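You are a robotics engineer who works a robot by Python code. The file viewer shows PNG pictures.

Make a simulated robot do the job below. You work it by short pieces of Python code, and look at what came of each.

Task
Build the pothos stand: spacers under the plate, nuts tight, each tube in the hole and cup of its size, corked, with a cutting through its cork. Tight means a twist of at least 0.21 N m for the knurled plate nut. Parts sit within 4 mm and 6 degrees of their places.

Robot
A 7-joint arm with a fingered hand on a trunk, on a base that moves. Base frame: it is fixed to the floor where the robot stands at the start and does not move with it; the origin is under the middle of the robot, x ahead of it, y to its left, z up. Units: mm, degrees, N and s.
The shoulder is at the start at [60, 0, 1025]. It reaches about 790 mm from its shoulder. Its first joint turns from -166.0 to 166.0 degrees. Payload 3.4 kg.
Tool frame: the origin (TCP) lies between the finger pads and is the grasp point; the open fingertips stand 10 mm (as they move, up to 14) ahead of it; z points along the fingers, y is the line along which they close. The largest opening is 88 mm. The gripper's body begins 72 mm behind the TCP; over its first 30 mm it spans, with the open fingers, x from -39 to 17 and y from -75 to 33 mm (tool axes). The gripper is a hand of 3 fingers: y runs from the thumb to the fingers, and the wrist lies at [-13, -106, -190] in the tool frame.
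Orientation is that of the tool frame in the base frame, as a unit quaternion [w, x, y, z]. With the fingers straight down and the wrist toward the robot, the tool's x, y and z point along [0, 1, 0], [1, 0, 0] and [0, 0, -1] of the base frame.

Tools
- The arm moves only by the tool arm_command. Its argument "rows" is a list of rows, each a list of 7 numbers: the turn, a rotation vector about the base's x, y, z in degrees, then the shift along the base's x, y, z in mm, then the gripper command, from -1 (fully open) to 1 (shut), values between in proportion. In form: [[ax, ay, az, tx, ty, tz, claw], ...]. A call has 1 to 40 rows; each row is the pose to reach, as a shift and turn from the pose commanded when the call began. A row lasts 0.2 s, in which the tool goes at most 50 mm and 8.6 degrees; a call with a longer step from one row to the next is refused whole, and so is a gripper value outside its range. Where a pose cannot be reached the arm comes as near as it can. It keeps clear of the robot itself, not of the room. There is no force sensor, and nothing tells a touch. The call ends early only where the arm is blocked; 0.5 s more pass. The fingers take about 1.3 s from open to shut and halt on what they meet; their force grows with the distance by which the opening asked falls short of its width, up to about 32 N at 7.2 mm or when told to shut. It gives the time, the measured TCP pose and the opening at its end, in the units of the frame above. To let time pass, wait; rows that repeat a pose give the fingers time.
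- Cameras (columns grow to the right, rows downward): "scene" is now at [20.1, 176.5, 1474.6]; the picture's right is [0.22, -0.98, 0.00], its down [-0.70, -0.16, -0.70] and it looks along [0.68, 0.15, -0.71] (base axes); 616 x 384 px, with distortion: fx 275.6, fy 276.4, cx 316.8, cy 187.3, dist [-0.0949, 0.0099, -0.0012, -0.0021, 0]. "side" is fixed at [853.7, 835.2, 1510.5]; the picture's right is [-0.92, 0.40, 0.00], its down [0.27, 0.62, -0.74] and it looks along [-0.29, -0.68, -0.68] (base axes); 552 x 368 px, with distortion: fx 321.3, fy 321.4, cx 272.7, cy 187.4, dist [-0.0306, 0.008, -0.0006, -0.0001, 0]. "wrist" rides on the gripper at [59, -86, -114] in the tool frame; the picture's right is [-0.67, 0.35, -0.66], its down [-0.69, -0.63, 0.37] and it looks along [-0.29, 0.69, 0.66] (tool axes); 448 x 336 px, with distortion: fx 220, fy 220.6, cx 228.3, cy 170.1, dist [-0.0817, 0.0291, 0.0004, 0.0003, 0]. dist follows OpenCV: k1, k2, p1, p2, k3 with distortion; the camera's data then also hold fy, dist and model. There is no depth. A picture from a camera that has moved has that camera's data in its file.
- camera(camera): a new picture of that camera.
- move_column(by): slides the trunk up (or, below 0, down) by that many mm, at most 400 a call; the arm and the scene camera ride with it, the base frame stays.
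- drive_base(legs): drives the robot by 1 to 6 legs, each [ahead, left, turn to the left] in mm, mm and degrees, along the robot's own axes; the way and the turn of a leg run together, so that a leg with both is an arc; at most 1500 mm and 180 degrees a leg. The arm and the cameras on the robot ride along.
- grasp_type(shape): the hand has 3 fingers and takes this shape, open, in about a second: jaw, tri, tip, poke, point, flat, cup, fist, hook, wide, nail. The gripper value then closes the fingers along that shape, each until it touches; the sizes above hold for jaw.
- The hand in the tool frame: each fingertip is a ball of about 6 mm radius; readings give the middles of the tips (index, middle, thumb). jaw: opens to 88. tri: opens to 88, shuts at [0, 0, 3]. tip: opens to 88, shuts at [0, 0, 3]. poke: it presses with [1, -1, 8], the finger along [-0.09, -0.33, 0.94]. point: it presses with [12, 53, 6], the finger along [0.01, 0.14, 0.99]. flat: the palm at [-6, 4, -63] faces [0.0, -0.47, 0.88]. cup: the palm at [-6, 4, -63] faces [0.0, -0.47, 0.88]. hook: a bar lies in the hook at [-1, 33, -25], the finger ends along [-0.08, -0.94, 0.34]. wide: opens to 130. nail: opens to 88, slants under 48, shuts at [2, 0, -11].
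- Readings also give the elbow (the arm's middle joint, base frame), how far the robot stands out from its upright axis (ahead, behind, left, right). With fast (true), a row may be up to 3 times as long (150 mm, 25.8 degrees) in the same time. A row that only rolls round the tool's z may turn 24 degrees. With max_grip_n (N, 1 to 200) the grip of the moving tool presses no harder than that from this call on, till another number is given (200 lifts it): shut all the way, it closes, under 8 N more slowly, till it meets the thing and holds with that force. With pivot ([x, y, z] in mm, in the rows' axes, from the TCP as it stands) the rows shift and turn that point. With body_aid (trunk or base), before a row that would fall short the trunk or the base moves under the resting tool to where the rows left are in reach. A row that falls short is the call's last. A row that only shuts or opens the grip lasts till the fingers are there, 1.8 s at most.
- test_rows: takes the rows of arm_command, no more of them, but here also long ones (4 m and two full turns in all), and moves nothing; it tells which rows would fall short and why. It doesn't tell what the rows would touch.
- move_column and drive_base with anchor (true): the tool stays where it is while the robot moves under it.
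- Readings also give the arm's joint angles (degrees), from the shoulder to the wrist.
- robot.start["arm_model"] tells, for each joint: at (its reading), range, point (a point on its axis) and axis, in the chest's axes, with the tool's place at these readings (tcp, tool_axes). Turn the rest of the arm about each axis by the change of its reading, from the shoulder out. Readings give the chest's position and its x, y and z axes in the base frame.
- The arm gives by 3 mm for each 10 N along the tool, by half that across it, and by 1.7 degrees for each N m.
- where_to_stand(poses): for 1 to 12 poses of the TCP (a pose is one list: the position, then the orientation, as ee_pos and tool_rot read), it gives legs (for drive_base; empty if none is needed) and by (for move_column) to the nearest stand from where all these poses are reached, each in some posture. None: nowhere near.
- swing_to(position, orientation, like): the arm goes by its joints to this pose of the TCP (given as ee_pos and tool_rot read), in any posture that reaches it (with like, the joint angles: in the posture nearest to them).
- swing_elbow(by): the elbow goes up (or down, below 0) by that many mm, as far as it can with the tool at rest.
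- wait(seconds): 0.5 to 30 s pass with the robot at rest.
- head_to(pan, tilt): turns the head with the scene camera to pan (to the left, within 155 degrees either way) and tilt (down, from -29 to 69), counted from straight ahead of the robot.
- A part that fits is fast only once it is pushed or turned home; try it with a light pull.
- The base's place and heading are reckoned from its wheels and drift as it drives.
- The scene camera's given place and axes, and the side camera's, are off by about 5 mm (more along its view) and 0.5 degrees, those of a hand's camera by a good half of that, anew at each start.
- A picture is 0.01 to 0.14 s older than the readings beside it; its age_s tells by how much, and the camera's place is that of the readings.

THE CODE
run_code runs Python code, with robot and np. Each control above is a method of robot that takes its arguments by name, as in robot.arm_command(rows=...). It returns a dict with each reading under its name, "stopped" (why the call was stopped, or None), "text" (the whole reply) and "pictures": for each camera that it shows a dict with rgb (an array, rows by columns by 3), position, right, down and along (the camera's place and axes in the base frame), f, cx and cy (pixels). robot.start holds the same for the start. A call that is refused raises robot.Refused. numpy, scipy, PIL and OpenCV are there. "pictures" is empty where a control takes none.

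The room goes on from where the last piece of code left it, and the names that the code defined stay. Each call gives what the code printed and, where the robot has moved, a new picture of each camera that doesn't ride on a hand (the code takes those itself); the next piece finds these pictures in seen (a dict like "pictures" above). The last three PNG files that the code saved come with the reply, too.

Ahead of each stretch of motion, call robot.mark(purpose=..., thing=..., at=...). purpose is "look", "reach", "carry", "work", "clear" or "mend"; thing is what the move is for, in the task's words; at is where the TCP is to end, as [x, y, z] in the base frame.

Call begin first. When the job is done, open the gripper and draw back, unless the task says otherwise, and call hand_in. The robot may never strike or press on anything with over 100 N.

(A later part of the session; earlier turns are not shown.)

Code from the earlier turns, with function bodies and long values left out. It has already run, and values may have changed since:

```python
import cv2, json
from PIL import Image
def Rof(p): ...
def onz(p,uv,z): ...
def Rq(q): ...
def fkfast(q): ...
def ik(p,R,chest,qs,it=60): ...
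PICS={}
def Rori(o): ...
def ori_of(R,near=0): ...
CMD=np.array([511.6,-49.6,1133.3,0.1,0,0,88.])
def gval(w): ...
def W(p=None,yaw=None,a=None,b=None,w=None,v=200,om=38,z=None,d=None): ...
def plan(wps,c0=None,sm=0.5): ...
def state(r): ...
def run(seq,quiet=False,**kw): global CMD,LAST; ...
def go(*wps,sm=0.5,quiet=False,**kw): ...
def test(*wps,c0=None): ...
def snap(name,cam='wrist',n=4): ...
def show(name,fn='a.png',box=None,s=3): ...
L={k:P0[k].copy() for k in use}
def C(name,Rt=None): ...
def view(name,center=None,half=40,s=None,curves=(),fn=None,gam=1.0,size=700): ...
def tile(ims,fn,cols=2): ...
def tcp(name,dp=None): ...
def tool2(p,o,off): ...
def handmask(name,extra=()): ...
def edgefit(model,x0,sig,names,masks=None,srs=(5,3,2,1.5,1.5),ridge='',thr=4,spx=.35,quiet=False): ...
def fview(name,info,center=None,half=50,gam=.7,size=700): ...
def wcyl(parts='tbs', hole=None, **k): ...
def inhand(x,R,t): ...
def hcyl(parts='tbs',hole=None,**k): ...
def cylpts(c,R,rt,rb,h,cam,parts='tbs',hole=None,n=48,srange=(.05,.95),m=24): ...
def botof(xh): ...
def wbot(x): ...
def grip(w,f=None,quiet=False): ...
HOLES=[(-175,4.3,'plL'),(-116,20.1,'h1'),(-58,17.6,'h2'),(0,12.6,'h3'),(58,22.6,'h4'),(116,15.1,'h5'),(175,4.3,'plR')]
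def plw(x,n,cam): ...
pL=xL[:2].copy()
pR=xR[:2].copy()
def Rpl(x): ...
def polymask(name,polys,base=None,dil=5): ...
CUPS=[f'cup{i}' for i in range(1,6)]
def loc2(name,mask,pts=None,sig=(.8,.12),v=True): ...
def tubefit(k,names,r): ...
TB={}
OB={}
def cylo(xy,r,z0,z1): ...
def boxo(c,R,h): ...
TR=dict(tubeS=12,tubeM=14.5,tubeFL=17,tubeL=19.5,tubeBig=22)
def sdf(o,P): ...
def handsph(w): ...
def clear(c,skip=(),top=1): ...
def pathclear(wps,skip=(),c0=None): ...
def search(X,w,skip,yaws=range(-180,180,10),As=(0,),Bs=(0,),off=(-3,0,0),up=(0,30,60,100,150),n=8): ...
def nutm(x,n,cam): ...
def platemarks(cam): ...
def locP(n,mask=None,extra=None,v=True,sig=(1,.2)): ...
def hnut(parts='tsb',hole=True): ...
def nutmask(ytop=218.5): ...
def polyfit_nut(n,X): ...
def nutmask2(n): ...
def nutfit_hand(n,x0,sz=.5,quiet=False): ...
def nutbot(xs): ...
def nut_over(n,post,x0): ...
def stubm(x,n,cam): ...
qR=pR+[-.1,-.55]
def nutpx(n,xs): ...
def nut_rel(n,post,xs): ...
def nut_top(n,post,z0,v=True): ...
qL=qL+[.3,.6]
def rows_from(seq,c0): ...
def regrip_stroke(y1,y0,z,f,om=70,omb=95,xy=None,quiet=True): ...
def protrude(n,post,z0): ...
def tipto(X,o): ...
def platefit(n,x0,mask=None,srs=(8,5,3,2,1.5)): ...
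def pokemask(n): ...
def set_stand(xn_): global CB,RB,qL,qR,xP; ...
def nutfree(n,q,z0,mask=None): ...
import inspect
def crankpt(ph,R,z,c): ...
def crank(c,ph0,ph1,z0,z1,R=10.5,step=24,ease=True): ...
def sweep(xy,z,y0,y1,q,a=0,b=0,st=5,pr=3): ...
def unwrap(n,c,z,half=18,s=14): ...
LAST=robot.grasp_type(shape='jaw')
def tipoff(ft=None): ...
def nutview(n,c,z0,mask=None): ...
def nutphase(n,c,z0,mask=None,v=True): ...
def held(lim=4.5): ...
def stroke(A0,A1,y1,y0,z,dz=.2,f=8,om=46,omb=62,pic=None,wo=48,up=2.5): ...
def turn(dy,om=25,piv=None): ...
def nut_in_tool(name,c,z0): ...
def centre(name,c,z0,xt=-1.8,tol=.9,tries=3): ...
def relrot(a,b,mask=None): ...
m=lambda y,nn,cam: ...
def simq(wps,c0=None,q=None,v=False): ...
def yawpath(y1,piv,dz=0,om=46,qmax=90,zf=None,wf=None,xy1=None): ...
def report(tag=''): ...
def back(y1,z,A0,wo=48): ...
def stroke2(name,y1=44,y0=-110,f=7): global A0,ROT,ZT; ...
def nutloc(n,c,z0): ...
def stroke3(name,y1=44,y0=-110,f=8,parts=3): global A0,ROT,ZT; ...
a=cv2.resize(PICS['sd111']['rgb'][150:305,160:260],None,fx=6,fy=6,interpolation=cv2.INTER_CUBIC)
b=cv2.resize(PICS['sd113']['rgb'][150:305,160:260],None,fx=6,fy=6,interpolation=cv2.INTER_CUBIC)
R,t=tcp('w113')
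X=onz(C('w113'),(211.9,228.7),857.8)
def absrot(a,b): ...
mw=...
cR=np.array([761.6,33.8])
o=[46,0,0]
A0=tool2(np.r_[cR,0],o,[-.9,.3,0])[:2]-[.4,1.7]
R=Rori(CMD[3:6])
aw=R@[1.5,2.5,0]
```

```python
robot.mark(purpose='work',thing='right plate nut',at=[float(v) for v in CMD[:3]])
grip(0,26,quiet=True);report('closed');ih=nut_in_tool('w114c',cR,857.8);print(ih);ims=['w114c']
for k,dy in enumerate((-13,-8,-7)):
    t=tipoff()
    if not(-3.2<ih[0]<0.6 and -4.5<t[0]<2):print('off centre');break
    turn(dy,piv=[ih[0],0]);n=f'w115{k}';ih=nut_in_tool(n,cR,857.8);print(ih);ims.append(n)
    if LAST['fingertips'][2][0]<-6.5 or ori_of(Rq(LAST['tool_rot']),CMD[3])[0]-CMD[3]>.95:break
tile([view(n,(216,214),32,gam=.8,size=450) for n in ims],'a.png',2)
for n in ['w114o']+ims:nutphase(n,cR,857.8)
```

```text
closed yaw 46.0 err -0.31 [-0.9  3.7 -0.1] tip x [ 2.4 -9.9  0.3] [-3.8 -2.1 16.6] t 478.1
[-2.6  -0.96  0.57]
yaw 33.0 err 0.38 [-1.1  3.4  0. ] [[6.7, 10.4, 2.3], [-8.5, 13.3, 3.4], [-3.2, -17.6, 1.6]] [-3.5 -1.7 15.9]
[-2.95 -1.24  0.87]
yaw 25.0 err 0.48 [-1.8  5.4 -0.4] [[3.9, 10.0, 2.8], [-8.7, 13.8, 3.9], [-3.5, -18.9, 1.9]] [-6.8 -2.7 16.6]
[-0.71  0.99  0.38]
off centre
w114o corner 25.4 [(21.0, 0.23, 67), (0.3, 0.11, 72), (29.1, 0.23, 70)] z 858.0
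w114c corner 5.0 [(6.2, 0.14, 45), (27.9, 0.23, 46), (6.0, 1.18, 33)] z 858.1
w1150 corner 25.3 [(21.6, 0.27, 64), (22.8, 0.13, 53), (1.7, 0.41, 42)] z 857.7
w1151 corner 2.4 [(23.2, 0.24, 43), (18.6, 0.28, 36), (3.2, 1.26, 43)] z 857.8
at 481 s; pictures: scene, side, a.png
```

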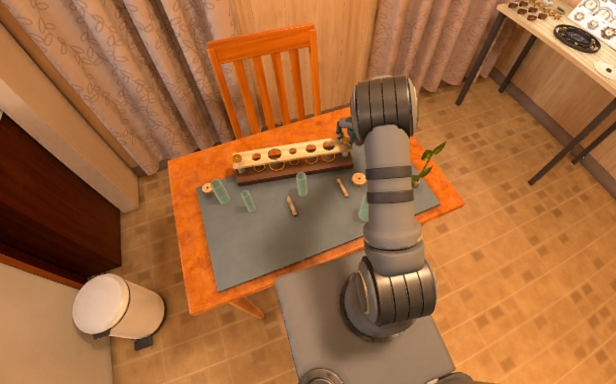

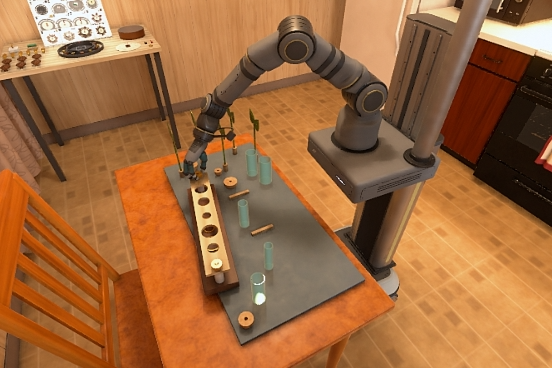

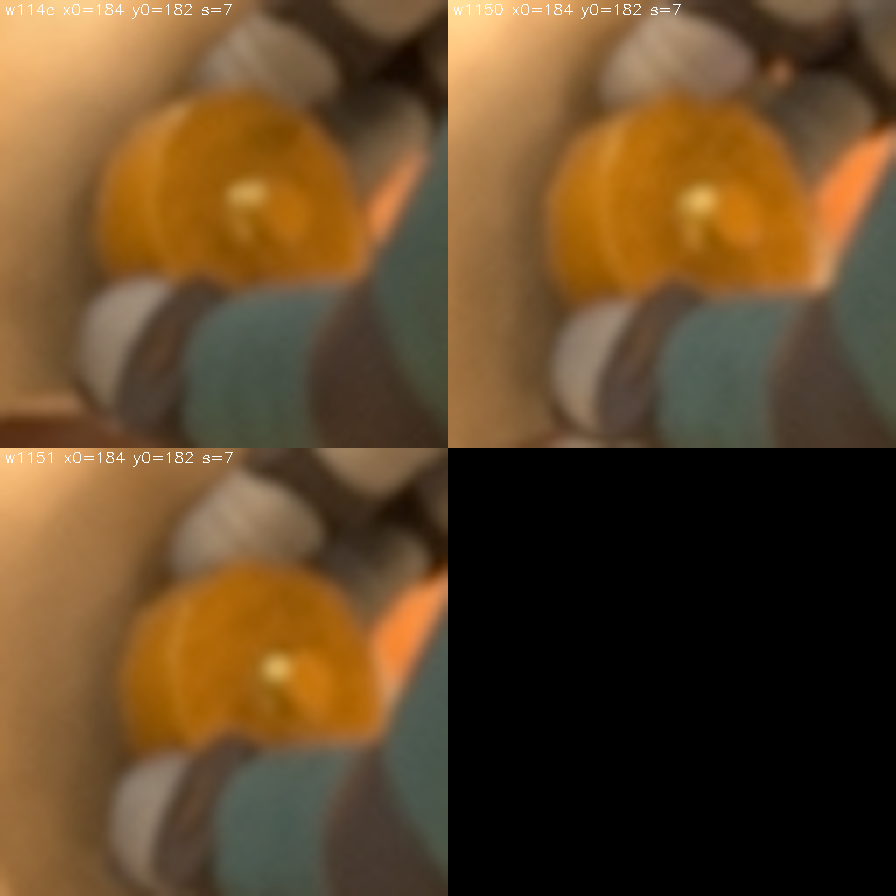

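```python
ya=ori_of(Rq(LAST['tool_rot']),25);pa=np.array(LAST['ee_pos']);qa=np.array(LAST['joint angles'])
grip(40,quiet=True);yb=ori_of(Rq(LAST['tool_rot']),25);print(ya,yb,LAST['fingertips'],pa-CMD[:3],np.array(LAST['ee_pos'])-CMD[:3],np.array(LAST['joint angles'])-qa)
print(nut_in_tool('w116',cR,857.8));print(relrot('w1151','w116'));nutphase('w116',cR,857.8)
tile([view('w116',(216,212),40,gam=.8),view('w116',(224,168),165)],'a.png')
```

```text
[25.48 -0.1   0.06] [24.91 -0.16 -0.03] [[5.3, 27.0, 4.5], [-8.7, 26.5, 2.3], [-0.8, -27.8, 1.7]] [-1.84  5.38 -0.4 ] [-0.44  1.58 -1.  ] [ 0.1  0.  -0.2 -0.1  0.2 -0.4  0.2]
[-1.63 -0.63  0.18]
(array([-0.39, -0.1 , -0.87]), 137, np.float64(0.5776877550349295))
w116 corner 19.7 [(14.1, 0.05, 76), (21.4, 0.13, 101), (20.2, 0.04, 91)] z 857.9
at 482 s; pictures: scene, side, a.png
```

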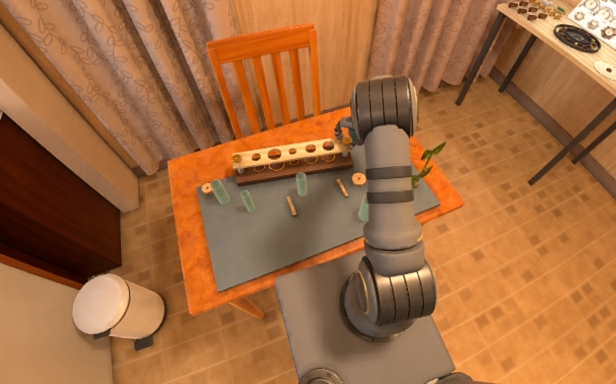

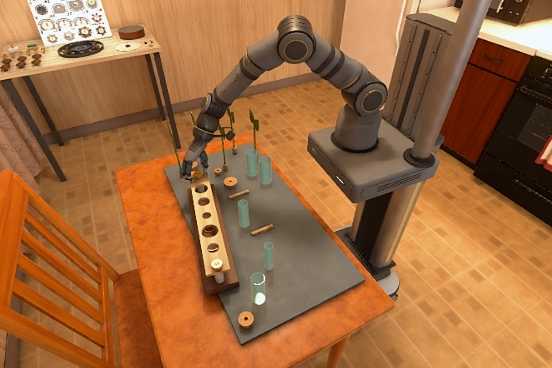

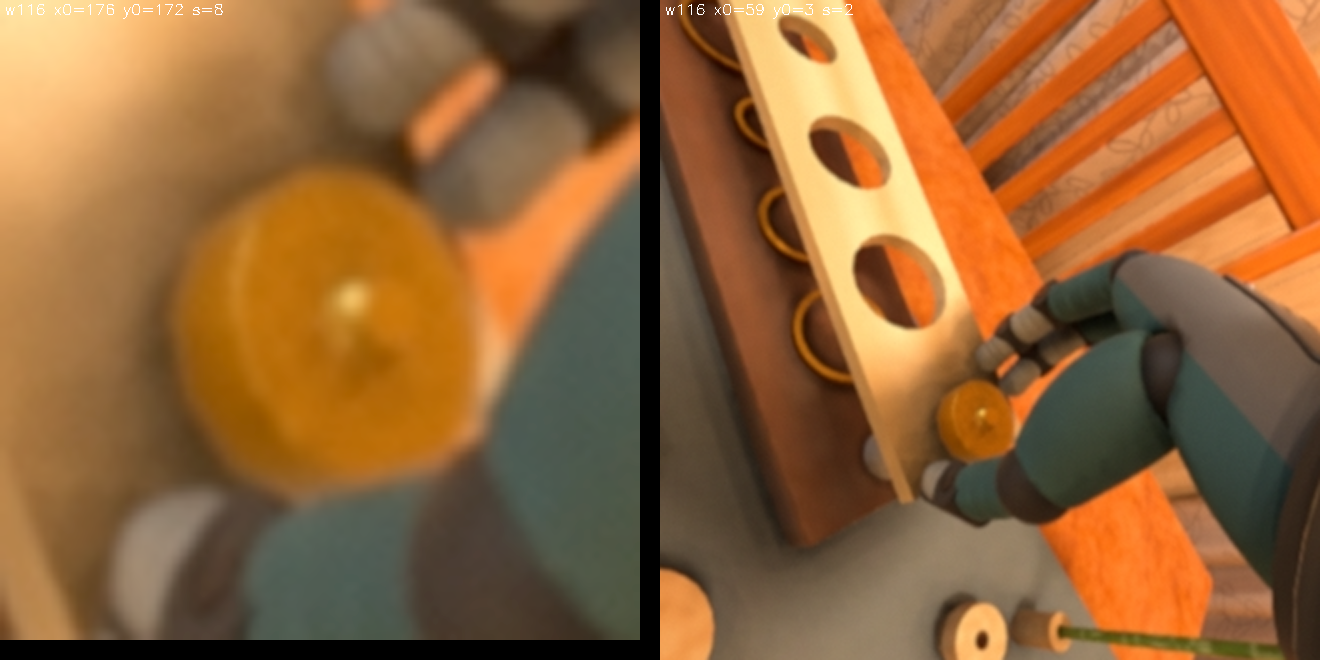

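```python
def armyaw(q): return ori_of(fkfast(np.array(q))[0],20)[0]
print('arm-only spring-back right',armyaw(PICS['w116']['joint angles'])-armyaw(PICS['w1151']['joint angles']),'left',armyaw(PICS['w90']['joint angles'])-armyaw(PICS['w89']['joint angles']),LAST['chest axes'])
R=Rori(CMD[3:6]);X=CMD[:3]+R@[-1.6,-.6,0];A0=tool2(X,[47,0,0],[.4,0,0])[:2]+[0,-.6]
go(*yawpath(47,[0,0],om=35,zf=lambda u:858.6,wf=lambda u:40-3*u,xy1=A0),sm=.3)
ih=centre('w117o',cR,857.8,xt=.4,tol=.6,tries=3)
grip(0,10,quiet=True);report('closed');ih=nut_in_tool('w117c',cR,857.8);print(ih);ims=['w117c']
if -.9<ih[0]<1.5:
    turn(-11,piv=[ih[0],5]);ih=nut_in_tool('w118',cR,857.8);print(ih);ims.append('w118')
tile([view(n,(216,214),32,gam=.8,size=450) for n in ims],'a.png',2)
```

```text
arm-only spring-back right -0.7475914217610686 left -1.2364074886140273 [[1.0, -0.004, 0.0001], [0.004, 1.0, -0.0003], [-0.0001, 0.0003, 1.0]]
pos [764.7  29.6 858. ] err [ 0.93  2.26 -0.6 ] ori [46.82 -0.34 -0.24] w 37.4 q [12.4, 52.6, -20.1, 82.2, 67.7, 56.3, -115.6] stop None
 nut in tool [0.6 0.3 0.6] err [ 0.9  2.3 -0.6]
closed yaw 47.0 err -0.18 [ 1.   3.4 -0.9] tip x [ 5.5 -9.2  0.2] [ 0.2 -1.6 17.4] t 484.9
[ 0.38 -1.06  0.12]
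yaw 36.0 err 0.26 [ 1.2  2.9 -1.1] [[6.8, 14.3, 3.9], [-10.2, 12.7, 3.1], [-1.8, -18.7, 1.9]] [-0.3 -1.5 17.3]
[ 0.08 -0.94  0.07]
at 486 s; pictures: scene, side, a.png
```

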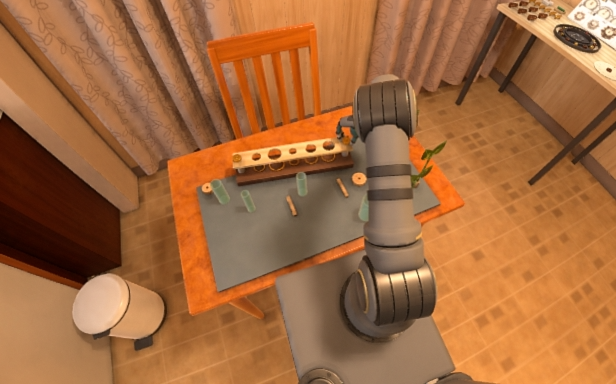

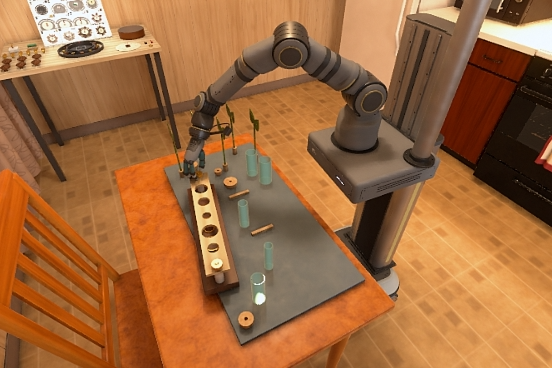

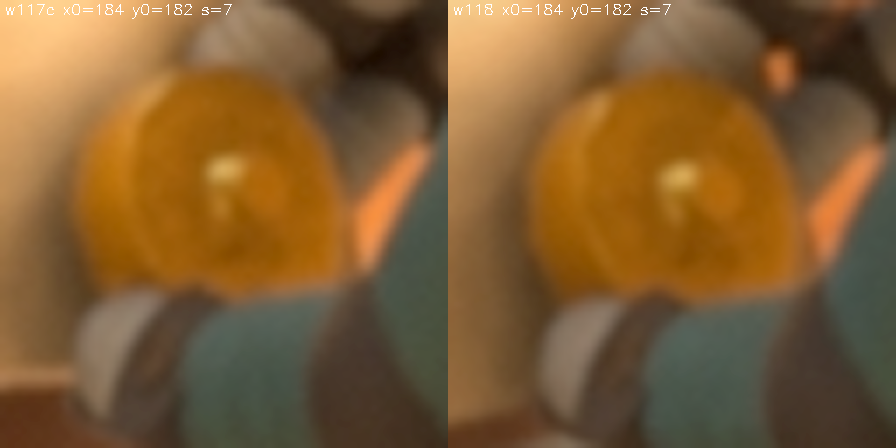

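```python
grip(0,24,quiet=True);report('24N');ih=nut_in_tool('w119',cR,857.8);print(ih);ims=['w119']
for k,dy in enumerate((-8,-7,-6)):
    t=tipoff()
    if not(-2.8<ih[0]<1.3 and -4.2<t[0]<2):print('off centre');break
    turn(dy,piv=[ih[0],2]);n=f'w120{k}';ih=nut_in_tool(n,cR,857.8);print(ih);ims.append(n)
    if LAST['fingertips'][2][0]<-6 or ori_of(Rq(LAST['tool_rot']),CMD[3])[0]-CMD[3]>.8:break
ya=ori_of(Rq(LAST['tool_rot']),25);pa=np.array(LAST['ee_pos']);qa=np.array(LAST['joint angles'])
if -8<tipoff()[0]<4 and abs(tipoff()[1])<4:
    robot.mark(purpose='clear',thing='right plate nut',at=[float(v) for v in CMD[:3]])
    grip(42,quiet=True);yb=ori_of(Rq(LAST['tool_rot']),25);print('spring-back',ya[0]-yb[0],'arm only',armyaw(qa)-armyaw(LAST['joint angles']),pa-np.array(LAST['ee_pos']))
    snap('w121',n=3);snap('sd121','side',n=3);print(relrot(ims[-1],'w121'));nutphase('w121',cR,857.8);ims.append('w121')
tile([view(n,(216,214),32,gam=.8,size=450) for n in ims],'a.png',3)
```

```text
24N yaw 36.0 err -0.00 [ 0.5  1.  -0.1] tip x [10.4 -9.4 -0.5] [ 1.  -0.3 16.1] t 486.8
[0.56 0.28 0.5 ]
yaw 28.0 err 0.31 [-0.6  3.5 -0.9] [[8.3, 12.1, 3.5], [-10.4, 12.8, 3.3], [-0.5, -16.3, 2.3]] [-1.5 -0.4 15.9]
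[-1.74 -0.09  0.59]
yaw 21.0 err 0.76 [-0.4  2.9  0.4] [[8.3, 12.1, 3.5], [-9.8, 14.1, 3.5], [-0.5, -16.3, 2.3]] [-2.2 -0.2 16.2]
[-2.34  0.09  0.62]
yaw 15.0 err 0.11 [ 1.4  3.6 -2.6] [[2.7, 0.1, -1.8], [-9.2, 4.4, 0.2], [11.0, 5.0, -6.6]] [ 0.7 13.  13.1]
[-1.5  -0.   -0.61]
at 490 s; pictures: scene, side, a.png
```

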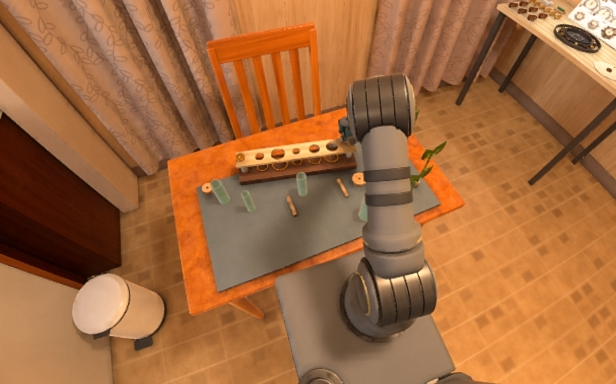

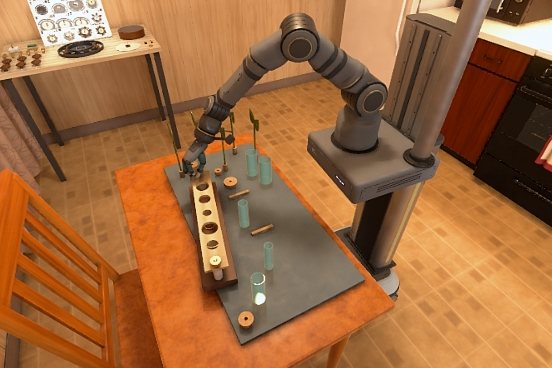

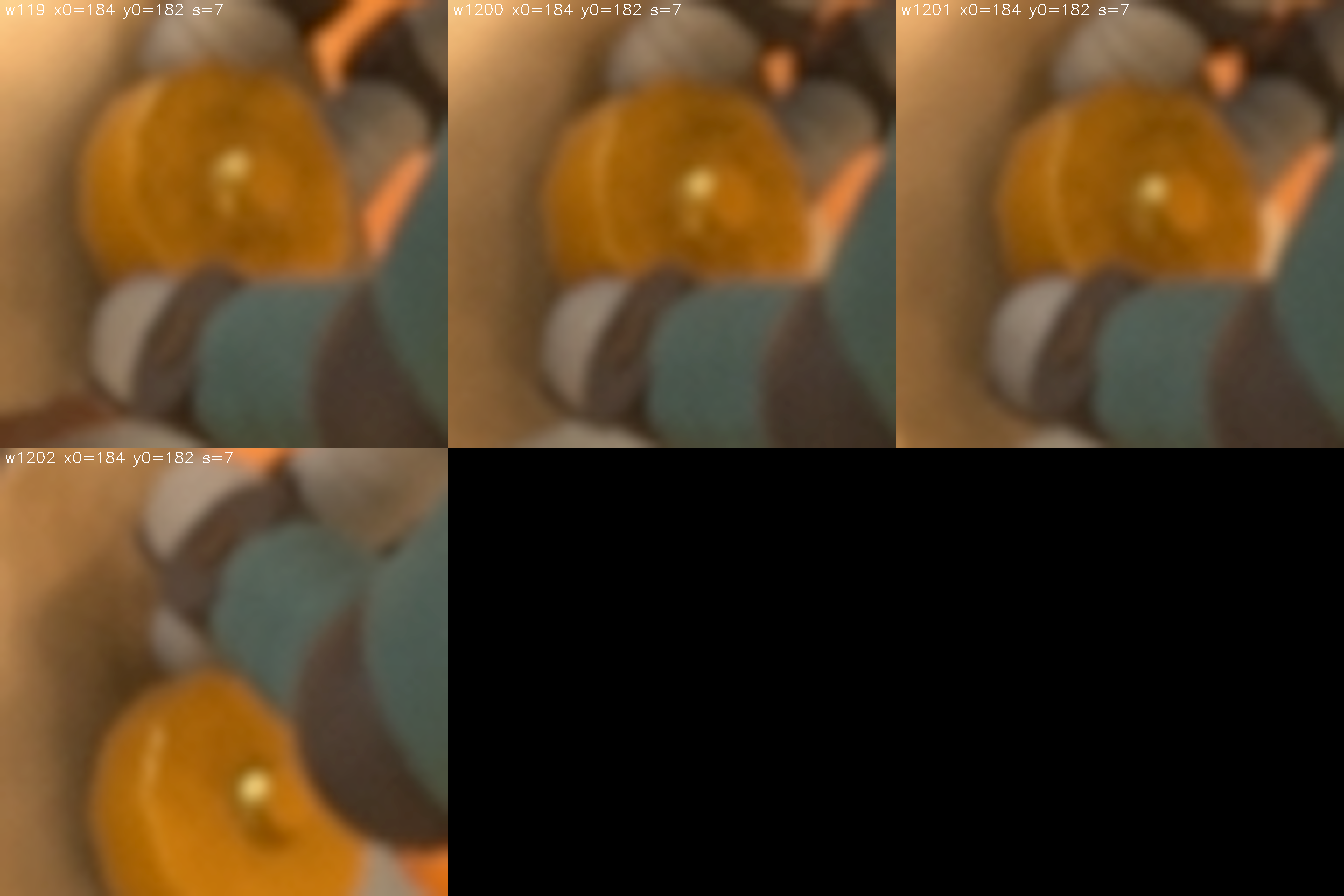

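```python
snap('w121',n=3);snap('sd121','side',n=3)
mw=polymask('w121',[np.array([(188,178),(245,178),(245,265),(188,265)])])
x,ii=edgefit(plw,[775,196,846.7,82.5,0,0],[5,5,1,2,3,.3],['w121'],masks={'w121':mw},srs=(12,8,5,3,2,1.5))
print('moved from start',x[:2]-(pL+pR)/2);set_stand(x);OB['nutA']=cylo(qL,14,847,862);OB['nutB']=cylo(qR,14,847,862);print(qL,qR,{k:L[k].round(1) for k in CUPS})
tile([fview('w121',ii,(140,130),130),view('sd121',(207,228),75)],'a.png')
print(TB,TR);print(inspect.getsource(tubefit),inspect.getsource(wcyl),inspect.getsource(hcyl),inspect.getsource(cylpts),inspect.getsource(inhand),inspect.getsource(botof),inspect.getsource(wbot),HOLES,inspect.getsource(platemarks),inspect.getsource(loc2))
```

```text
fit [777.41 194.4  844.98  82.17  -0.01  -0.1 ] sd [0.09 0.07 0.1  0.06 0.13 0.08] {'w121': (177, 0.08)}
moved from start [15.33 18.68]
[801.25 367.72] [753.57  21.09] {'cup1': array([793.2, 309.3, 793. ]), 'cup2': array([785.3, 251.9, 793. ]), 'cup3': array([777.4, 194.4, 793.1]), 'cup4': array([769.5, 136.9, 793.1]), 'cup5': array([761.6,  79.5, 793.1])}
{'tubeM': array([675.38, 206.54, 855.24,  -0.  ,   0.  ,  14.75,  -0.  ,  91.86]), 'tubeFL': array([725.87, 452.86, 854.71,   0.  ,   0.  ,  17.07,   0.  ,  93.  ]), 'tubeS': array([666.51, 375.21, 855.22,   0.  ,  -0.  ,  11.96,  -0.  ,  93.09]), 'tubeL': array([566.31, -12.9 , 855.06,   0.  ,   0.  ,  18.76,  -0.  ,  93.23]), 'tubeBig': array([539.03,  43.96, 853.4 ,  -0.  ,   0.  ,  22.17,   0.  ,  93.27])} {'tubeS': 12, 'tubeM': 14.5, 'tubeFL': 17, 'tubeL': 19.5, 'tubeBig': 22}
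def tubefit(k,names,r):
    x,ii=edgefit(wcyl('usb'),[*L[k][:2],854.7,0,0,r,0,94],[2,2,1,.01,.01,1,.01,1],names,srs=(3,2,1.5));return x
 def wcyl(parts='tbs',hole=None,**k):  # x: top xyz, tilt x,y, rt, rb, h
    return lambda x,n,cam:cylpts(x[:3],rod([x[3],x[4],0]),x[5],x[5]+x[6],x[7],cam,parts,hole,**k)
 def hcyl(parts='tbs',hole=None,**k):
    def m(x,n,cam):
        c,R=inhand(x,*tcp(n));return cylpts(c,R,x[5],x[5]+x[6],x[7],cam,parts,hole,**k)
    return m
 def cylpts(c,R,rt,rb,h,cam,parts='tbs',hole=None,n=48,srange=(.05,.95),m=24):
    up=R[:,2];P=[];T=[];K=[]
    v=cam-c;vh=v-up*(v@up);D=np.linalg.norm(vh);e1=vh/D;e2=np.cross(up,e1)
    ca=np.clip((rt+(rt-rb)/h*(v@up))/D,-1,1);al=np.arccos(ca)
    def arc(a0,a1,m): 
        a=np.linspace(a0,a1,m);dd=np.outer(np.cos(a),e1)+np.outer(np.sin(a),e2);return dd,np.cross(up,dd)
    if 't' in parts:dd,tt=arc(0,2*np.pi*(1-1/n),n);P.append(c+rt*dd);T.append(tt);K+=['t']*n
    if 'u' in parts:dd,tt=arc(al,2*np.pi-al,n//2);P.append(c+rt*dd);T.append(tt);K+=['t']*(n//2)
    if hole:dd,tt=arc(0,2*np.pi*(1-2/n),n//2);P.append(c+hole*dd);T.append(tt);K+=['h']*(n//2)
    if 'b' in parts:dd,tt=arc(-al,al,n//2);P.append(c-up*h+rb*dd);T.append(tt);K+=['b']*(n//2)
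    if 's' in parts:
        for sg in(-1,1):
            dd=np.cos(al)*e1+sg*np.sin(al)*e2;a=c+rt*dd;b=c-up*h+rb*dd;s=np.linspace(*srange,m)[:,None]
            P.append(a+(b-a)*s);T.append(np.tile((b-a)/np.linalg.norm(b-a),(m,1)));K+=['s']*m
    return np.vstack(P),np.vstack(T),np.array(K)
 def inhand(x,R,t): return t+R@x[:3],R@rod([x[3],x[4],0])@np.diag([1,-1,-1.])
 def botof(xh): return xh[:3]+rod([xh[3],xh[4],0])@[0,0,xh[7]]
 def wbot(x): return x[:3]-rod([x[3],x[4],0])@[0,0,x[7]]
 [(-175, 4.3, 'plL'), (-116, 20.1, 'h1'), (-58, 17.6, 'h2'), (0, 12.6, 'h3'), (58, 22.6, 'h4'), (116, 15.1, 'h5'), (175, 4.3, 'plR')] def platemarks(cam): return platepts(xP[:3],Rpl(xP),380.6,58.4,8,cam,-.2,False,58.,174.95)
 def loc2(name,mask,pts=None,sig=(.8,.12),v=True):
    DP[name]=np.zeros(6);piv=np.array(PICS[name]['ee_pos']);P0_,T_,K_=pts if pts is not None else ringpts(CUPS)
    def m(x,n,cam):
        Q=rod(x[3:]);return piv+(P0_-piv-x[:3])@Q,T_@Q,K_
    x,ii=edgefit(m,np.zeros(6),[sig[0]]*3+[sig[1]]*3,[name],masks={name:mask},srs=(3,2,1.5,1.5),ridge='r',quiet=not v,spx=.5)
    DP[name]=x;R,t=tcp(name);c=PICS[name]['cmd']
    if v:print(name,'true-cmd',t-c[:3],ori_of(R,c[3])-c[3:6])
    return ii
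at 490 s; pictures: a.png
```

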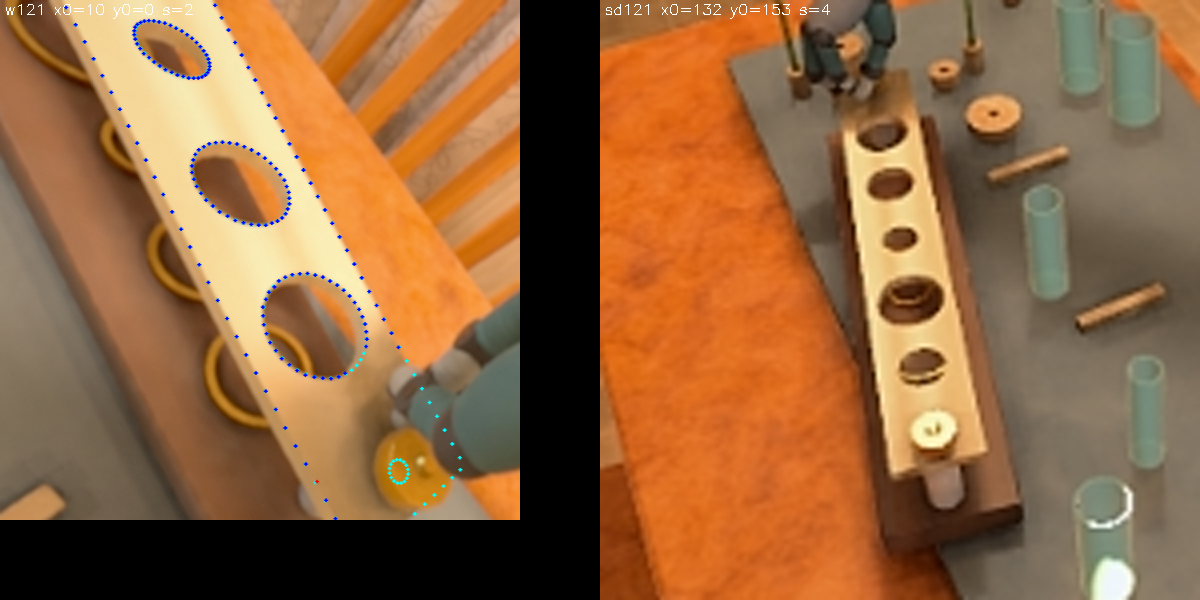

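```python
TH={'tubeM':'cup1','tubeBig':'cup2','tubeS':'cup3','tubeFL':'cup4','tubeL':'cup5'};HR={'cup1':15.1,'cup2':22.6,'cup3':12.6,'cup4':17.6,'cup5':20.1}
for k in TH:
    X=np.r_[TB[k][:2],843];w=2*TR[k]+14
    res={y:min(clear(np.r_[tool2(X,[y,0,0],[-1,0,0])+[0,0,u],y,0,0,w],(k,)) for u in(0,20,50,90)) for y in range(-90,100,15)}
    print(k,'az %.0f'%np.degrees(np.arctan2(X[1]-155,X[0]-277)),{y:(round(v[0]),v[1]) for y,v in res.items()})
OB2={k:cylo(L[c],TR[k],788,881) for k,c in TH.items()}
for k,c in TH.items():
    X=np.r_[L[c][:2],869];w=2*TR[k]+12;sv=dict(OB);OB.update({kk+'in':v for kk,v in OB2.items() if kk!=k})
    res={y:clear(np.r_[tool2(X,[y,0,0],[-1,0,0]),y,0,0,w],(k,'plate')) for y in range(-75,70,15)};OB.clear();OB.update(sv)
    print(c,'az %.0f'%np.degrees(np.arctan2(X[1]-155,X[0]-277)),{y:(round(v[0]),v[1]) for y,v in res.items()})
```

```text
tubeM az 7 {-90: (55, 'plate'), -75: (46, 'plate'), -60: (40, 'plate'), -45: (34, 'plate'), -30: (31, 'plate'), -15: (30, 'plate'), 0: (29, 'plate'), 15: (29, 'plate'), 30: (32, 'plate'), 45: (38, 'plate'), 60: (45, 'plate'), 75: (53, 'plate'), 90: (62, 'plate')}
tubeBig az -23 {-90: (-1, 'tubeL'), -75: (-6, 'tubeL'), -60: (-6, 'tubeL'), -45: (-5, 'tubeL'), -30: (2, 'tubeL'), -15: (12, 'tubeL'), 0: (15, 'shelf'), 15: (4, 'shelf'), 30: (7, 'shelf'), 45: (0, 'c1l'), 60: (-11, 'c1l'), 75: (-15, 'c1l'), 90: (-8, 'c1l')}
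tubeS az 29 {-90: (48, 'tubeFL'), -75: (56, 'tubeFL'), -60: (64, 'tubeFL'), -45: (66, 'plate'), -30: (63, 'plate'), -15: (59, 'tubeFL'), 0: (50, 'tubeFL'), 15: (42, 'tubeFL'), 30: (38, 'tubeFL'), 45: (35, 'tubeFL'), 60: (32, 'tubeFL'), 75: (32, 'tubeFL'), 90: (38, 'tubeFL')}
tubeFL az 34 {-90: (42, 'tubeS'), -75: (38, 'plate'), -60: (37, 'plate'), -45: (35, 'plate'), -30: (37, 'plate'), -15: (43, 'plate'), 0: (52, 'plate'), 15: (53, 'tubeS'), 30: (46, 'tubeS'), 45: (41, 'tubeS'), 60: (41, 'tubeS'), 75: (44, 'tubeS'), 90: (49, 'plate')}
tubeL az -30 {-90: (3, 'tubeBig'), -75: (-4, 'tubeBig'), -60: (-6, 'tubeBig'), -45: (-1, 'tubeBig'), -30: (7, 'tubeBig'), -15: (-3, 'c1l'), 0: (-16, 'c1l'), 15: (-26, 'c1l'), 30: (-32, 'c1l'), 45: (-31, 'c1l'), 60: (-23, 'c1l'), 75: (-9, 'c1l'), 90: (-7, 'c1l')}
cup1 az 17 {-75: (-6, 'tubeBigin'), -60: (0, 'tubeBigin'), -45: (8, 'tubeBigin'), -30: (17, 'tubeBigin'), -15: (24, 'tubeBigin'), 0: (31, 'tubeBigin'), 15: (25, 'tubeBigin'), 30: (16, 'tubeBigin'), 45: (8, 'tubeBigin'), 60: (0, 'tubeBigin')}
cup2 az 11 {-75: (-1, 'tubeSin'), -60: (8, 'tubeSin'), -45: (18, 'tubeSin'), -30: (29, 'tubeSin'), -15: (38, 'tubeSin'), 0: (36, 'tubeMin'), 15: (27, 'tubeMin'), 30: (17, 'tubeMin'), 45: (7, 'tubeMin'), 60: (-2, 'tubeMin')}
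cup3 az 5 {-75: (-1, 'tubeFLin'), -60: (5, 'tubeFLin'), -45: (13, 'tubeFLin'), -30: (22, 'tubeFLin'), -15: (29, 'tubeFLin'), 0: (25, 'tubeBigin'), 15: (18, 'tubeBigin'), 30: (10, 'tubeBigin'), 45: (2, 'tubeBigin'), 60: (-4, 'tubeBigin')}
cup4 az -2 {-75: (-5, 'tubeLin'), -60: (1, 'tubeLin'), -45: (11, 'tubeLin'), -30: (20, 'tubeLin'), -15: (28, 'tubeLin'), 0: (36, 'tubeLin'), 15: (28, 'tubeLin'), 30: (19, 'tubeLin'), 45: (10, 'tubeLin'), 60: (1, 'tubeLin')}
cup5 az -9 {-75: (1, 'tubeFLin'), -60: (10, 'tubeFLin'), -45: (18, 'nutB'), -30: (27, 'nutB'), -15: (36, 'nutB'), 0: (33, 'tubeFLin'), 15: (24, 'tubeFLin'), 30: (15, 'tubeFLin'), 45: (5, 'tubeFLin'), 60: (-3, 'tubeFLin')}
at 490 s; pictures: none, as the robot has not moved
```

```python
k='tubeBig';o=[-10,0,0];X=np.r_[TB[k][:2],869];p=tool2(X,o,[-1,0,0])-[.5,1.4,-.7];w=2*TR[k]+14
aw=Rori(CMD[3:6])@[1.5,2.5,0]
wp=[W(d=[aw[0],aw[1],6],v=25),W(z=882,v=50),W([700,55,905],yaw=0,w=w,v=150),W([p[0]+8,p[1]+2,897],yaw=o[0],v=170),W(p,v=70)]
print(pathclear(wp[1:],skip=('nutB','postR','plate'),c0=np.r_[CMD[:2]+aw[:2],866,CMD[3:]]),simq(wp));test(*wp)
robot.mark(purpose='clear',thing='right plate nut',at=[float(CMD[0]),float(CMD[1]),882.])
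seq=plan(wp,sm=.4);i=int(np.argmax(seq[:,2]>880))
robot.mark(purpose='reach',thing='big tube',at=[float(p[0]),float(p[1]),843.])
run(seq,max_grip_n=10)
def tubew(n,k,x0=None,mask=None):
    x0=np.r_[TB[k][:2],855,0,0,TR[k],0,93] if x0 is None else x0
    return edgefit(wcyl('tsb'),x0,[3,3,.8,.01,.01,.3,.01,.7],[n],masks={n:mask or handmask(n)},srs=(5,3,2,1.5),thr=3)
snap('w122',n=3);x,ii=tubew('w122',k)
tile([fview('w122',ii,(190,225),80),view('w122',(224,168),165)],'a.png')
```

```text
((10.2, 'tubeBig', 2), array([539.,  44., 870., -10.,   0.,   0.,  58.])) (array([  67.,   12.,   31.,  146.,  139.,   16., -165.]), 92, np.float64(57.9))
would fall short: row 13, 14, 15, 16, 17 (row 13: joint 4 at its end (1 is at the shoulder); short by 22.0 mm and 1.0 degrees; the last pose is in reach with the trunk moved by -200.0 mm; with body_aid the robot looks for a place from which the rows are in reach)
fingertips at the last pose, as now bent (base frame): [[539.0, 49.0, 869.0], [542.0, 35.0, 868.0], [546.0, 55.0, 874.0]]
pos [590.5  50.1 900. ] err [51.79  6.56 30.3 ] ori [-7.13 -0.08  0.09] w 59.1 q [-2.0, 6.8, -28.9, 146.8, 120.3, 16.8, -135.3] stop None
fit [538.59  44.09 855.4    0.    -0.    21.84  -0.    93.74] sd [0.12 0.31 0.67 0.01 0.01 0.1  0.01 0.5 ] {'w122': (118, 0.2)}
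at 493 s; pictures: scene, side, a.png
```

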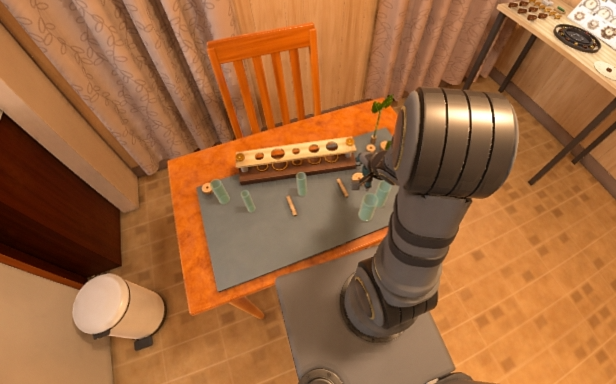

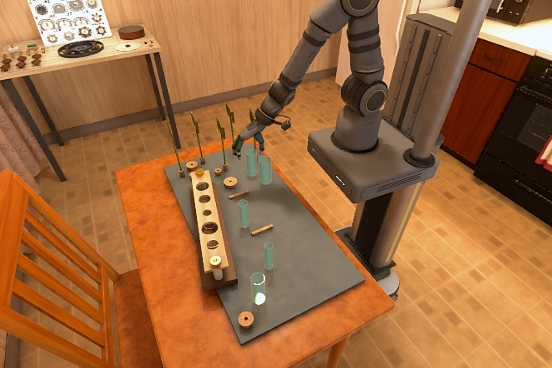

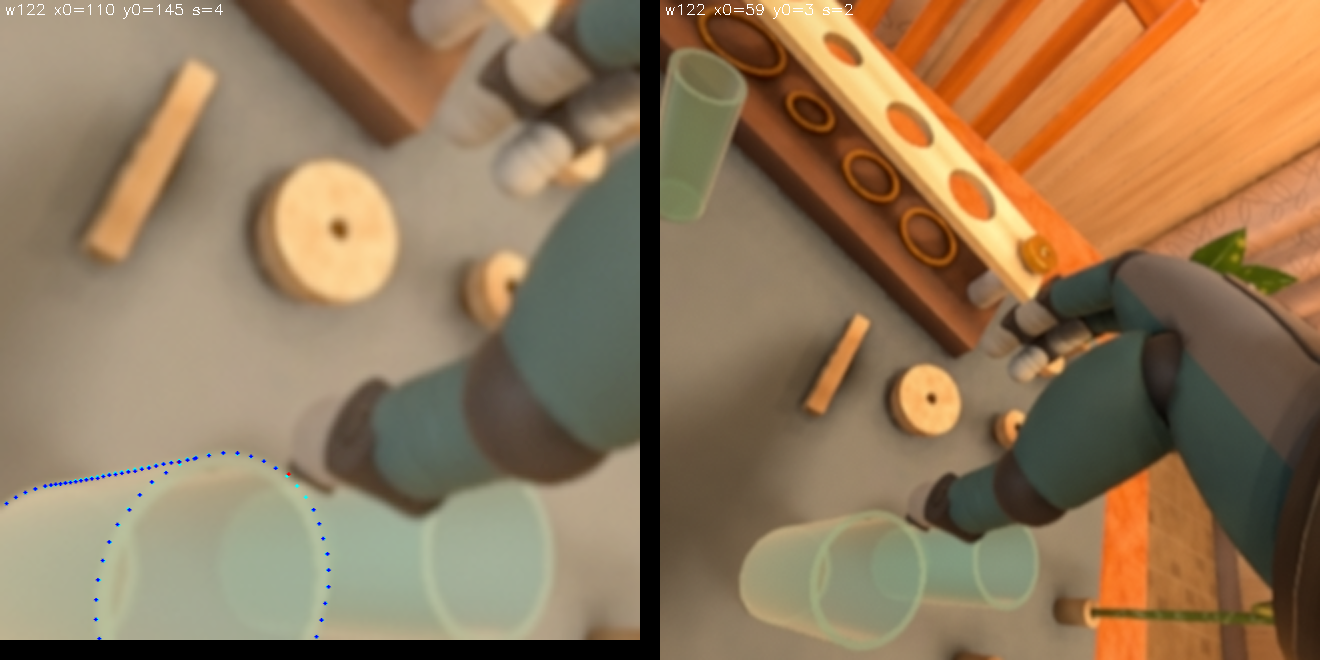

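```python
print(LAST['text'])
print(seq[11:14].round(1))
print(robot.test_rows(rows=[[0,0,0,0,0,0,gval(58)]])['text'])
for dx in(0,60,90,120):
    ch=np.array(LAST['chest position'])-[dx,0,0];out=[]
    for P,o in(([539,44,843],[-10,0,0]),([539,44,950],[-10,0,0]),([566,-13,843],[-45,0,0]),([793,309,869],[-25,0,0]),([776,497,775],[0,0,0]),([802,-97,860],[30,0,0]),([531,-78,860],[-30,0,0])):
        wr=np.array(P)+Rori(o)@[-13,-106,-190.];out.append(round(np.linalg.norm(wr-(ch+[61,0,0]))))
    print(dx,out)
for q4 in(147,140,60,40):
    Pp=fkfast(np.array([0,0,0,q4,0,0,0.]))[3];print(q4,np.linalg.norm(Pp[5]-Pp[1]))
```

```text
clock: 493.3
ee_pos: [590.5, 50.1, 900.0]
tool_rot: [0.0, 0.75, 0.662, 0.001]
grip_width: 59.1
shape: jaw
fingertips: [[5.1, 33.7, 2.4], [-9.8, 35.1, 2.5], [0.5, -35.1, 2.6]]
joint angles: [-2.0, 6.8, -28.9, 146.8, 120.3, 16.8, -135.3]
elbow: [337.8, 140.8, 1350.4]
out of reach, approached as far as the arm can: row 12 (row 12: joint 4 at its end (1 is at the shoulder); short by 12.0 mm and 1.0 degrees)
joints allow a turn about the tool's z of: [0.0, -220.0]
trunk travel left (down, up): [-568.0, 22.0]
robot x, y, heading: [217.0, 154.9, 0.0]
stands out: [434.0, 268.0, 281.0, 281.0]
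chest position: [215.8, 157.6, 1094.2]
chest axes: [[1.0, -0.0039, 0.0004], [0.0039, 1.0, -0.0004], [-0.0004, 0.0004, 1.0]]
head pan, tilt: [-18.0, 58.0]
[[577.6  47.4 898.6  -8.    0.    0.   58. ]
 [553.1  45.7 893.3  -9.5   0.    0.   58. ]
 [542.5  44.5 882.7 -10.    0.    0.   58. ]]
every row is in reach
fingertips at the last pose, as now bent (base frame): [[625.0, 50.0, 896.0], [624.0, 35.0, 896.0], [556.0, 53.0, 896.0]]
0 [199, 195, 238, 455, 527, 545, 253]
60 [249, 245, 292, 510, 573, 595, 294]
90 [275, 272, 319, 538, 597, 620, 316]
120 [302, 299, 347, 567, 622, 646, 340]
147 232.8166884999178
140 263.85020657296536
60 529.325749848874
40 560.2501981844415
at 493 s; pictures: scene, side
```

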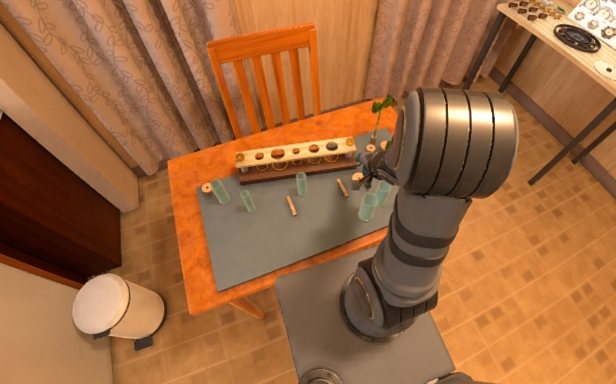

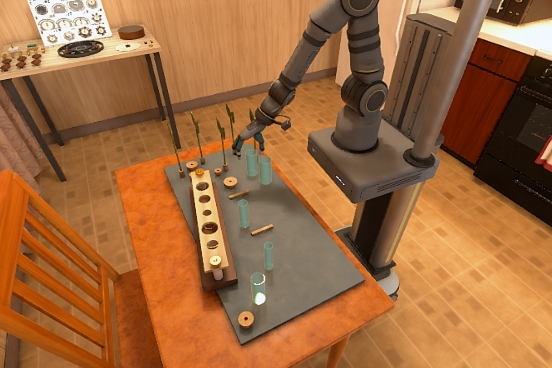

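```python
CMD[:]=[590.2,49.2,900.5,-7.1,0,0,58]
SH=np.array(LAST['chest position'])+[61,0,0]
def wd(c): return np.linalg.norm(c[:3]+Rori(c[3:6])@[-13,-106,-190.]-SH)
for k in('tubeBig','tubeL'):
  X=np.r_[TB[k][:2],843];w=2*TR[k]+14
  for sk in((k,),(k,'tubeBig','tubeL')):
    res={}
    for y in range(-150,-50,10):
        cs=[np.r_[tool2(X,[y,0,0],[-1,0,0])+[0,0,u],y,0,0,w] for u in(0,20,50,90,120)];v=min(clear(c,sk) for c in cs);res[y]=(round(v[0]),v[1],round(min(wd(c) for c in cs)))
    print(k,sk,res)
k='tubeBig';o=[-110,0,0];p=tool2(np.r_[TB[k][:2],869],o,[-1,0,0])
wp=[W([600,65,905],yaw=-45,om=42),W([p[0]+5,p[1]+5,895],yaw=-105,om=42),W(p,yaw=-110,v=70)];print(simq(wp),pathclear(wp));test(*wp)
```

```text
tubeBig ('tubeBig',) {-150: (38, 'tubeL', 352), -140: (32, 'tubeL', 338), -130: (26, 'tubeL', 322), -120: (18, 'tubeL', 305), -110: (11, 'tubeL', 288), -100: (5, 'tubeL', 269), -90: (-1, 'tubeL', 251), -80: (-5, 'tubeL', 233), -70: (-6, 'tubeL', 216), -60: (-6, 'tubeL', 201)}
tubeBig ('tubeBig', 'tubeBig', 'tubeL') {-150: (44, 'c3l', 352), -140: (41, 'c1l', 338), -130: (36, 'c1l', 322), -120: (32, 'c1l', 305), -110: (30, 'c1l', 288), -100: (26, 'c1l', 269), -90: (23, 'c1l', 251), -80: (22, 'c1l', 233), -70: (25, 'c1l', 216), -60: (31, 'c1l', 201)}
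tubeL ('tubeL',) {-150: (-9, 'c1l', 390), -140: (-8, 'c1l', 375), -130: (-15, 'c1l', 358), -120: (-10, 'c1l', 340), -110: (-3, 'c1l', 322), -100: (4, 'c1l', 303), -90: (3, 'tubeBig', 285), -80: (-2, 'tubeBig', 268), -70: (-5, 'tubeBig', 254), -60: (-6, 'tubeBig', 242)}
tubeL ('tubeL', 'tubeBig', 'tubeL') {-150: (-9, 'c1l', 390), -140: (-8, 'c1l', 375), -130: (-15, 'c1l', 358), -120: (-10, 'c1l', 340), -110: (-3, 'c1l', 322), -100: (4, 'c1l', 303), -90: (10, 'c1l', 285), -80: (12, 'c1l', 268), -70: (15, 'c1l', 254), -60: (16, 'c1l', 242)}
(array([-47.,  32., -51., 134., 163., -38., -57.]), 169, np.float64(13.2)) ((10.2, 'tubeBig', 2), array([ 540.,   44.,  869., -110.,    0.,    0.,   58.]))
would fall short: row 3, 4 (row 3: joint 4 at its end (1 is at the shoulder); short by 4.0 mm and 6.0 degrees; another posture of the arm reaches the last pose; with body_aid the robot looks for a place from which the rows are in reach)
fingertips at the last pose, as now bent (base frame): [[533.0, 10.0, 864.0], [519.0, 14.0, 864.0], [552.0, 76.0, 864.0]]
at 493 s; pictures: scene, side
```

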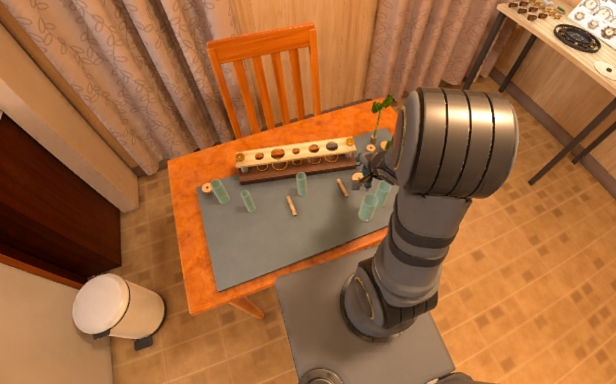

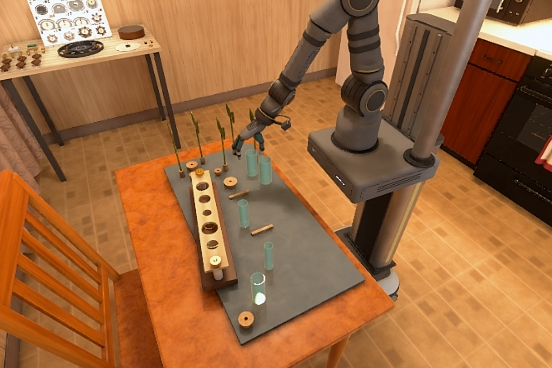

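```python
o=[-115,0,0];p=tool2(np.r_[TB[k][:2],869],o,[-1,0,0])-[.5,1.4,-.7]
for v1,y1 in(([630,55,905],-30),([650,60,905],-25),([620,20,915],-35),([640,90,900],-30),([680,60,900],-20),([615,45,880],-35),([620,50,940],-35)):
    wp=[W(v1,yaw=y1,om=42),W([p[0]+25,p[1]+5,895],yaw=-95,om=42),W(p+[0,0,12],yaw=-115,om=42),W(p,v=70)];print(v1,y1,simq(wp),pathclear(wp)[0])
for q_ in([-40,30,-60,132,50,30,60],[-10,10,-40,132,20,30,80]):print(ik(p,Rori(o),np.array(LAST['chest position']),q_))
```

```text
[630, 55, 905] -30 (array([-43.,  31., -48., 132., 163., -42., -54.]), 129, np.float64(4.6)) (9.5, 'tubeBig', 6)
[650, 60, 905] -25 (array([-43.,  31., -48., 132., 163., -42., -54.]), 106, np.float64(3.3)) (9.5, 'tubeBig', 6)
[620, 20, 915] -35 (array([-43.,  31., -48., 132., 163., -42., -54.]), 106, np.float64(4.6)) (2.7, 'c3l', 3)
[640, 90, 900] -30 (array([-43.,  31., -48., 132., 163., -42., -54.]), 137, np.float64(4.9)) (9.5, 'tubeBig', 6)
[680, 60, 900] -20 (array([-43.,  31., -47., 132., 163., -42., -53.]), 70, np.float64(1.5)) (9.5, 'tubeBig', 6)
[615, 45, 880] -35 (array([-43.,  31., -48., 132., 163., -42., -54.]), 120, np.float64(5.2)) (9.5, 'tubeBig', 6)
[620, 50, 940] -35 (array([-43.,  31., -48., 132., 163., -42., -54.]), 210, np.float64(5.1)) (9.5, 'tubeBig', 6)
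(array([-64.53,  57.37, -71.56, 132.  ,  27.96,  44.51,  88.61]), np.float64(0.030115492282437553))
(array([-41.39,  30.47, -45.71, 131.98, -18.97,  42.3 , 128.02]), np.float64(0.0005996998638031326))
at 493 s; pictures: none, as the robot has not moved
```

```python
def run(seq,quiet=False,**kw):
    global CMD,LAST
    seq=np.array(seq);n=int(np.ceil(len(seq)/40))
    for ch in np.array_split(seq,n):
        r=robot.arm_command(rows=rows_from(ch,CMD),**kw);LAST=r
        CMD=ch[-1].copy()
        if r['stopped'] or 'out of reach' in r['text']:
            print('STOPPED',r['text']);state(r);raise RuntimeError('stopped')
    if not quiet:state(r)
    return r
def ok(*wps,c0=None):
    seq=plan(wps,c0);st=max(1,int(np.ceil(len(seq)/39)));s=list(seq[::-1][::st][::-1]);t=robot.test_rows(rows=rows_from(s,CMD))['text']
    if 'every row is in reach' not in t:print(t);return False
    return True
wp=[W([650,60,905],yaw=-28,om=42,v=120),W([p[0]+30,p[1]+5,897],yaw=-95,om=42),W(p+[0,0,14],yaw=-115,om=42),W(p+[0,0,3],v=70)]
if ok(*wp):
    go(*wp);snap('w123',n=3);x,ii=tubew('w123',k);print(LAST['fingertips'])
    tile([fview('w123',ii,(190,225),80),view('w123',(224,168),165)],'a.png')
```

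```text
pos [539.2  42.9 871.2] err [-0.24  0.77 -1.5 ] ori [-115.07   -0.06    0.25] w 58.9 q [-43.6, 30.9, -47.7, 131.9, 162.6, -42.6, -53.2] stop None
fit [538.88  44.69 854.64   0.    -0.    21.84   0.    92.83] sd [0.41 0.24 0.61 0.01 0.01 0.11 0.01 0.47] {'w123': (93, 0.12)}
[[4.4, 34.4, 1.9], [-9.8, 35.1, 2.5], [0.5, -35.1, 2.6]]
at 497 s; pictures: scene, side, a.png
```

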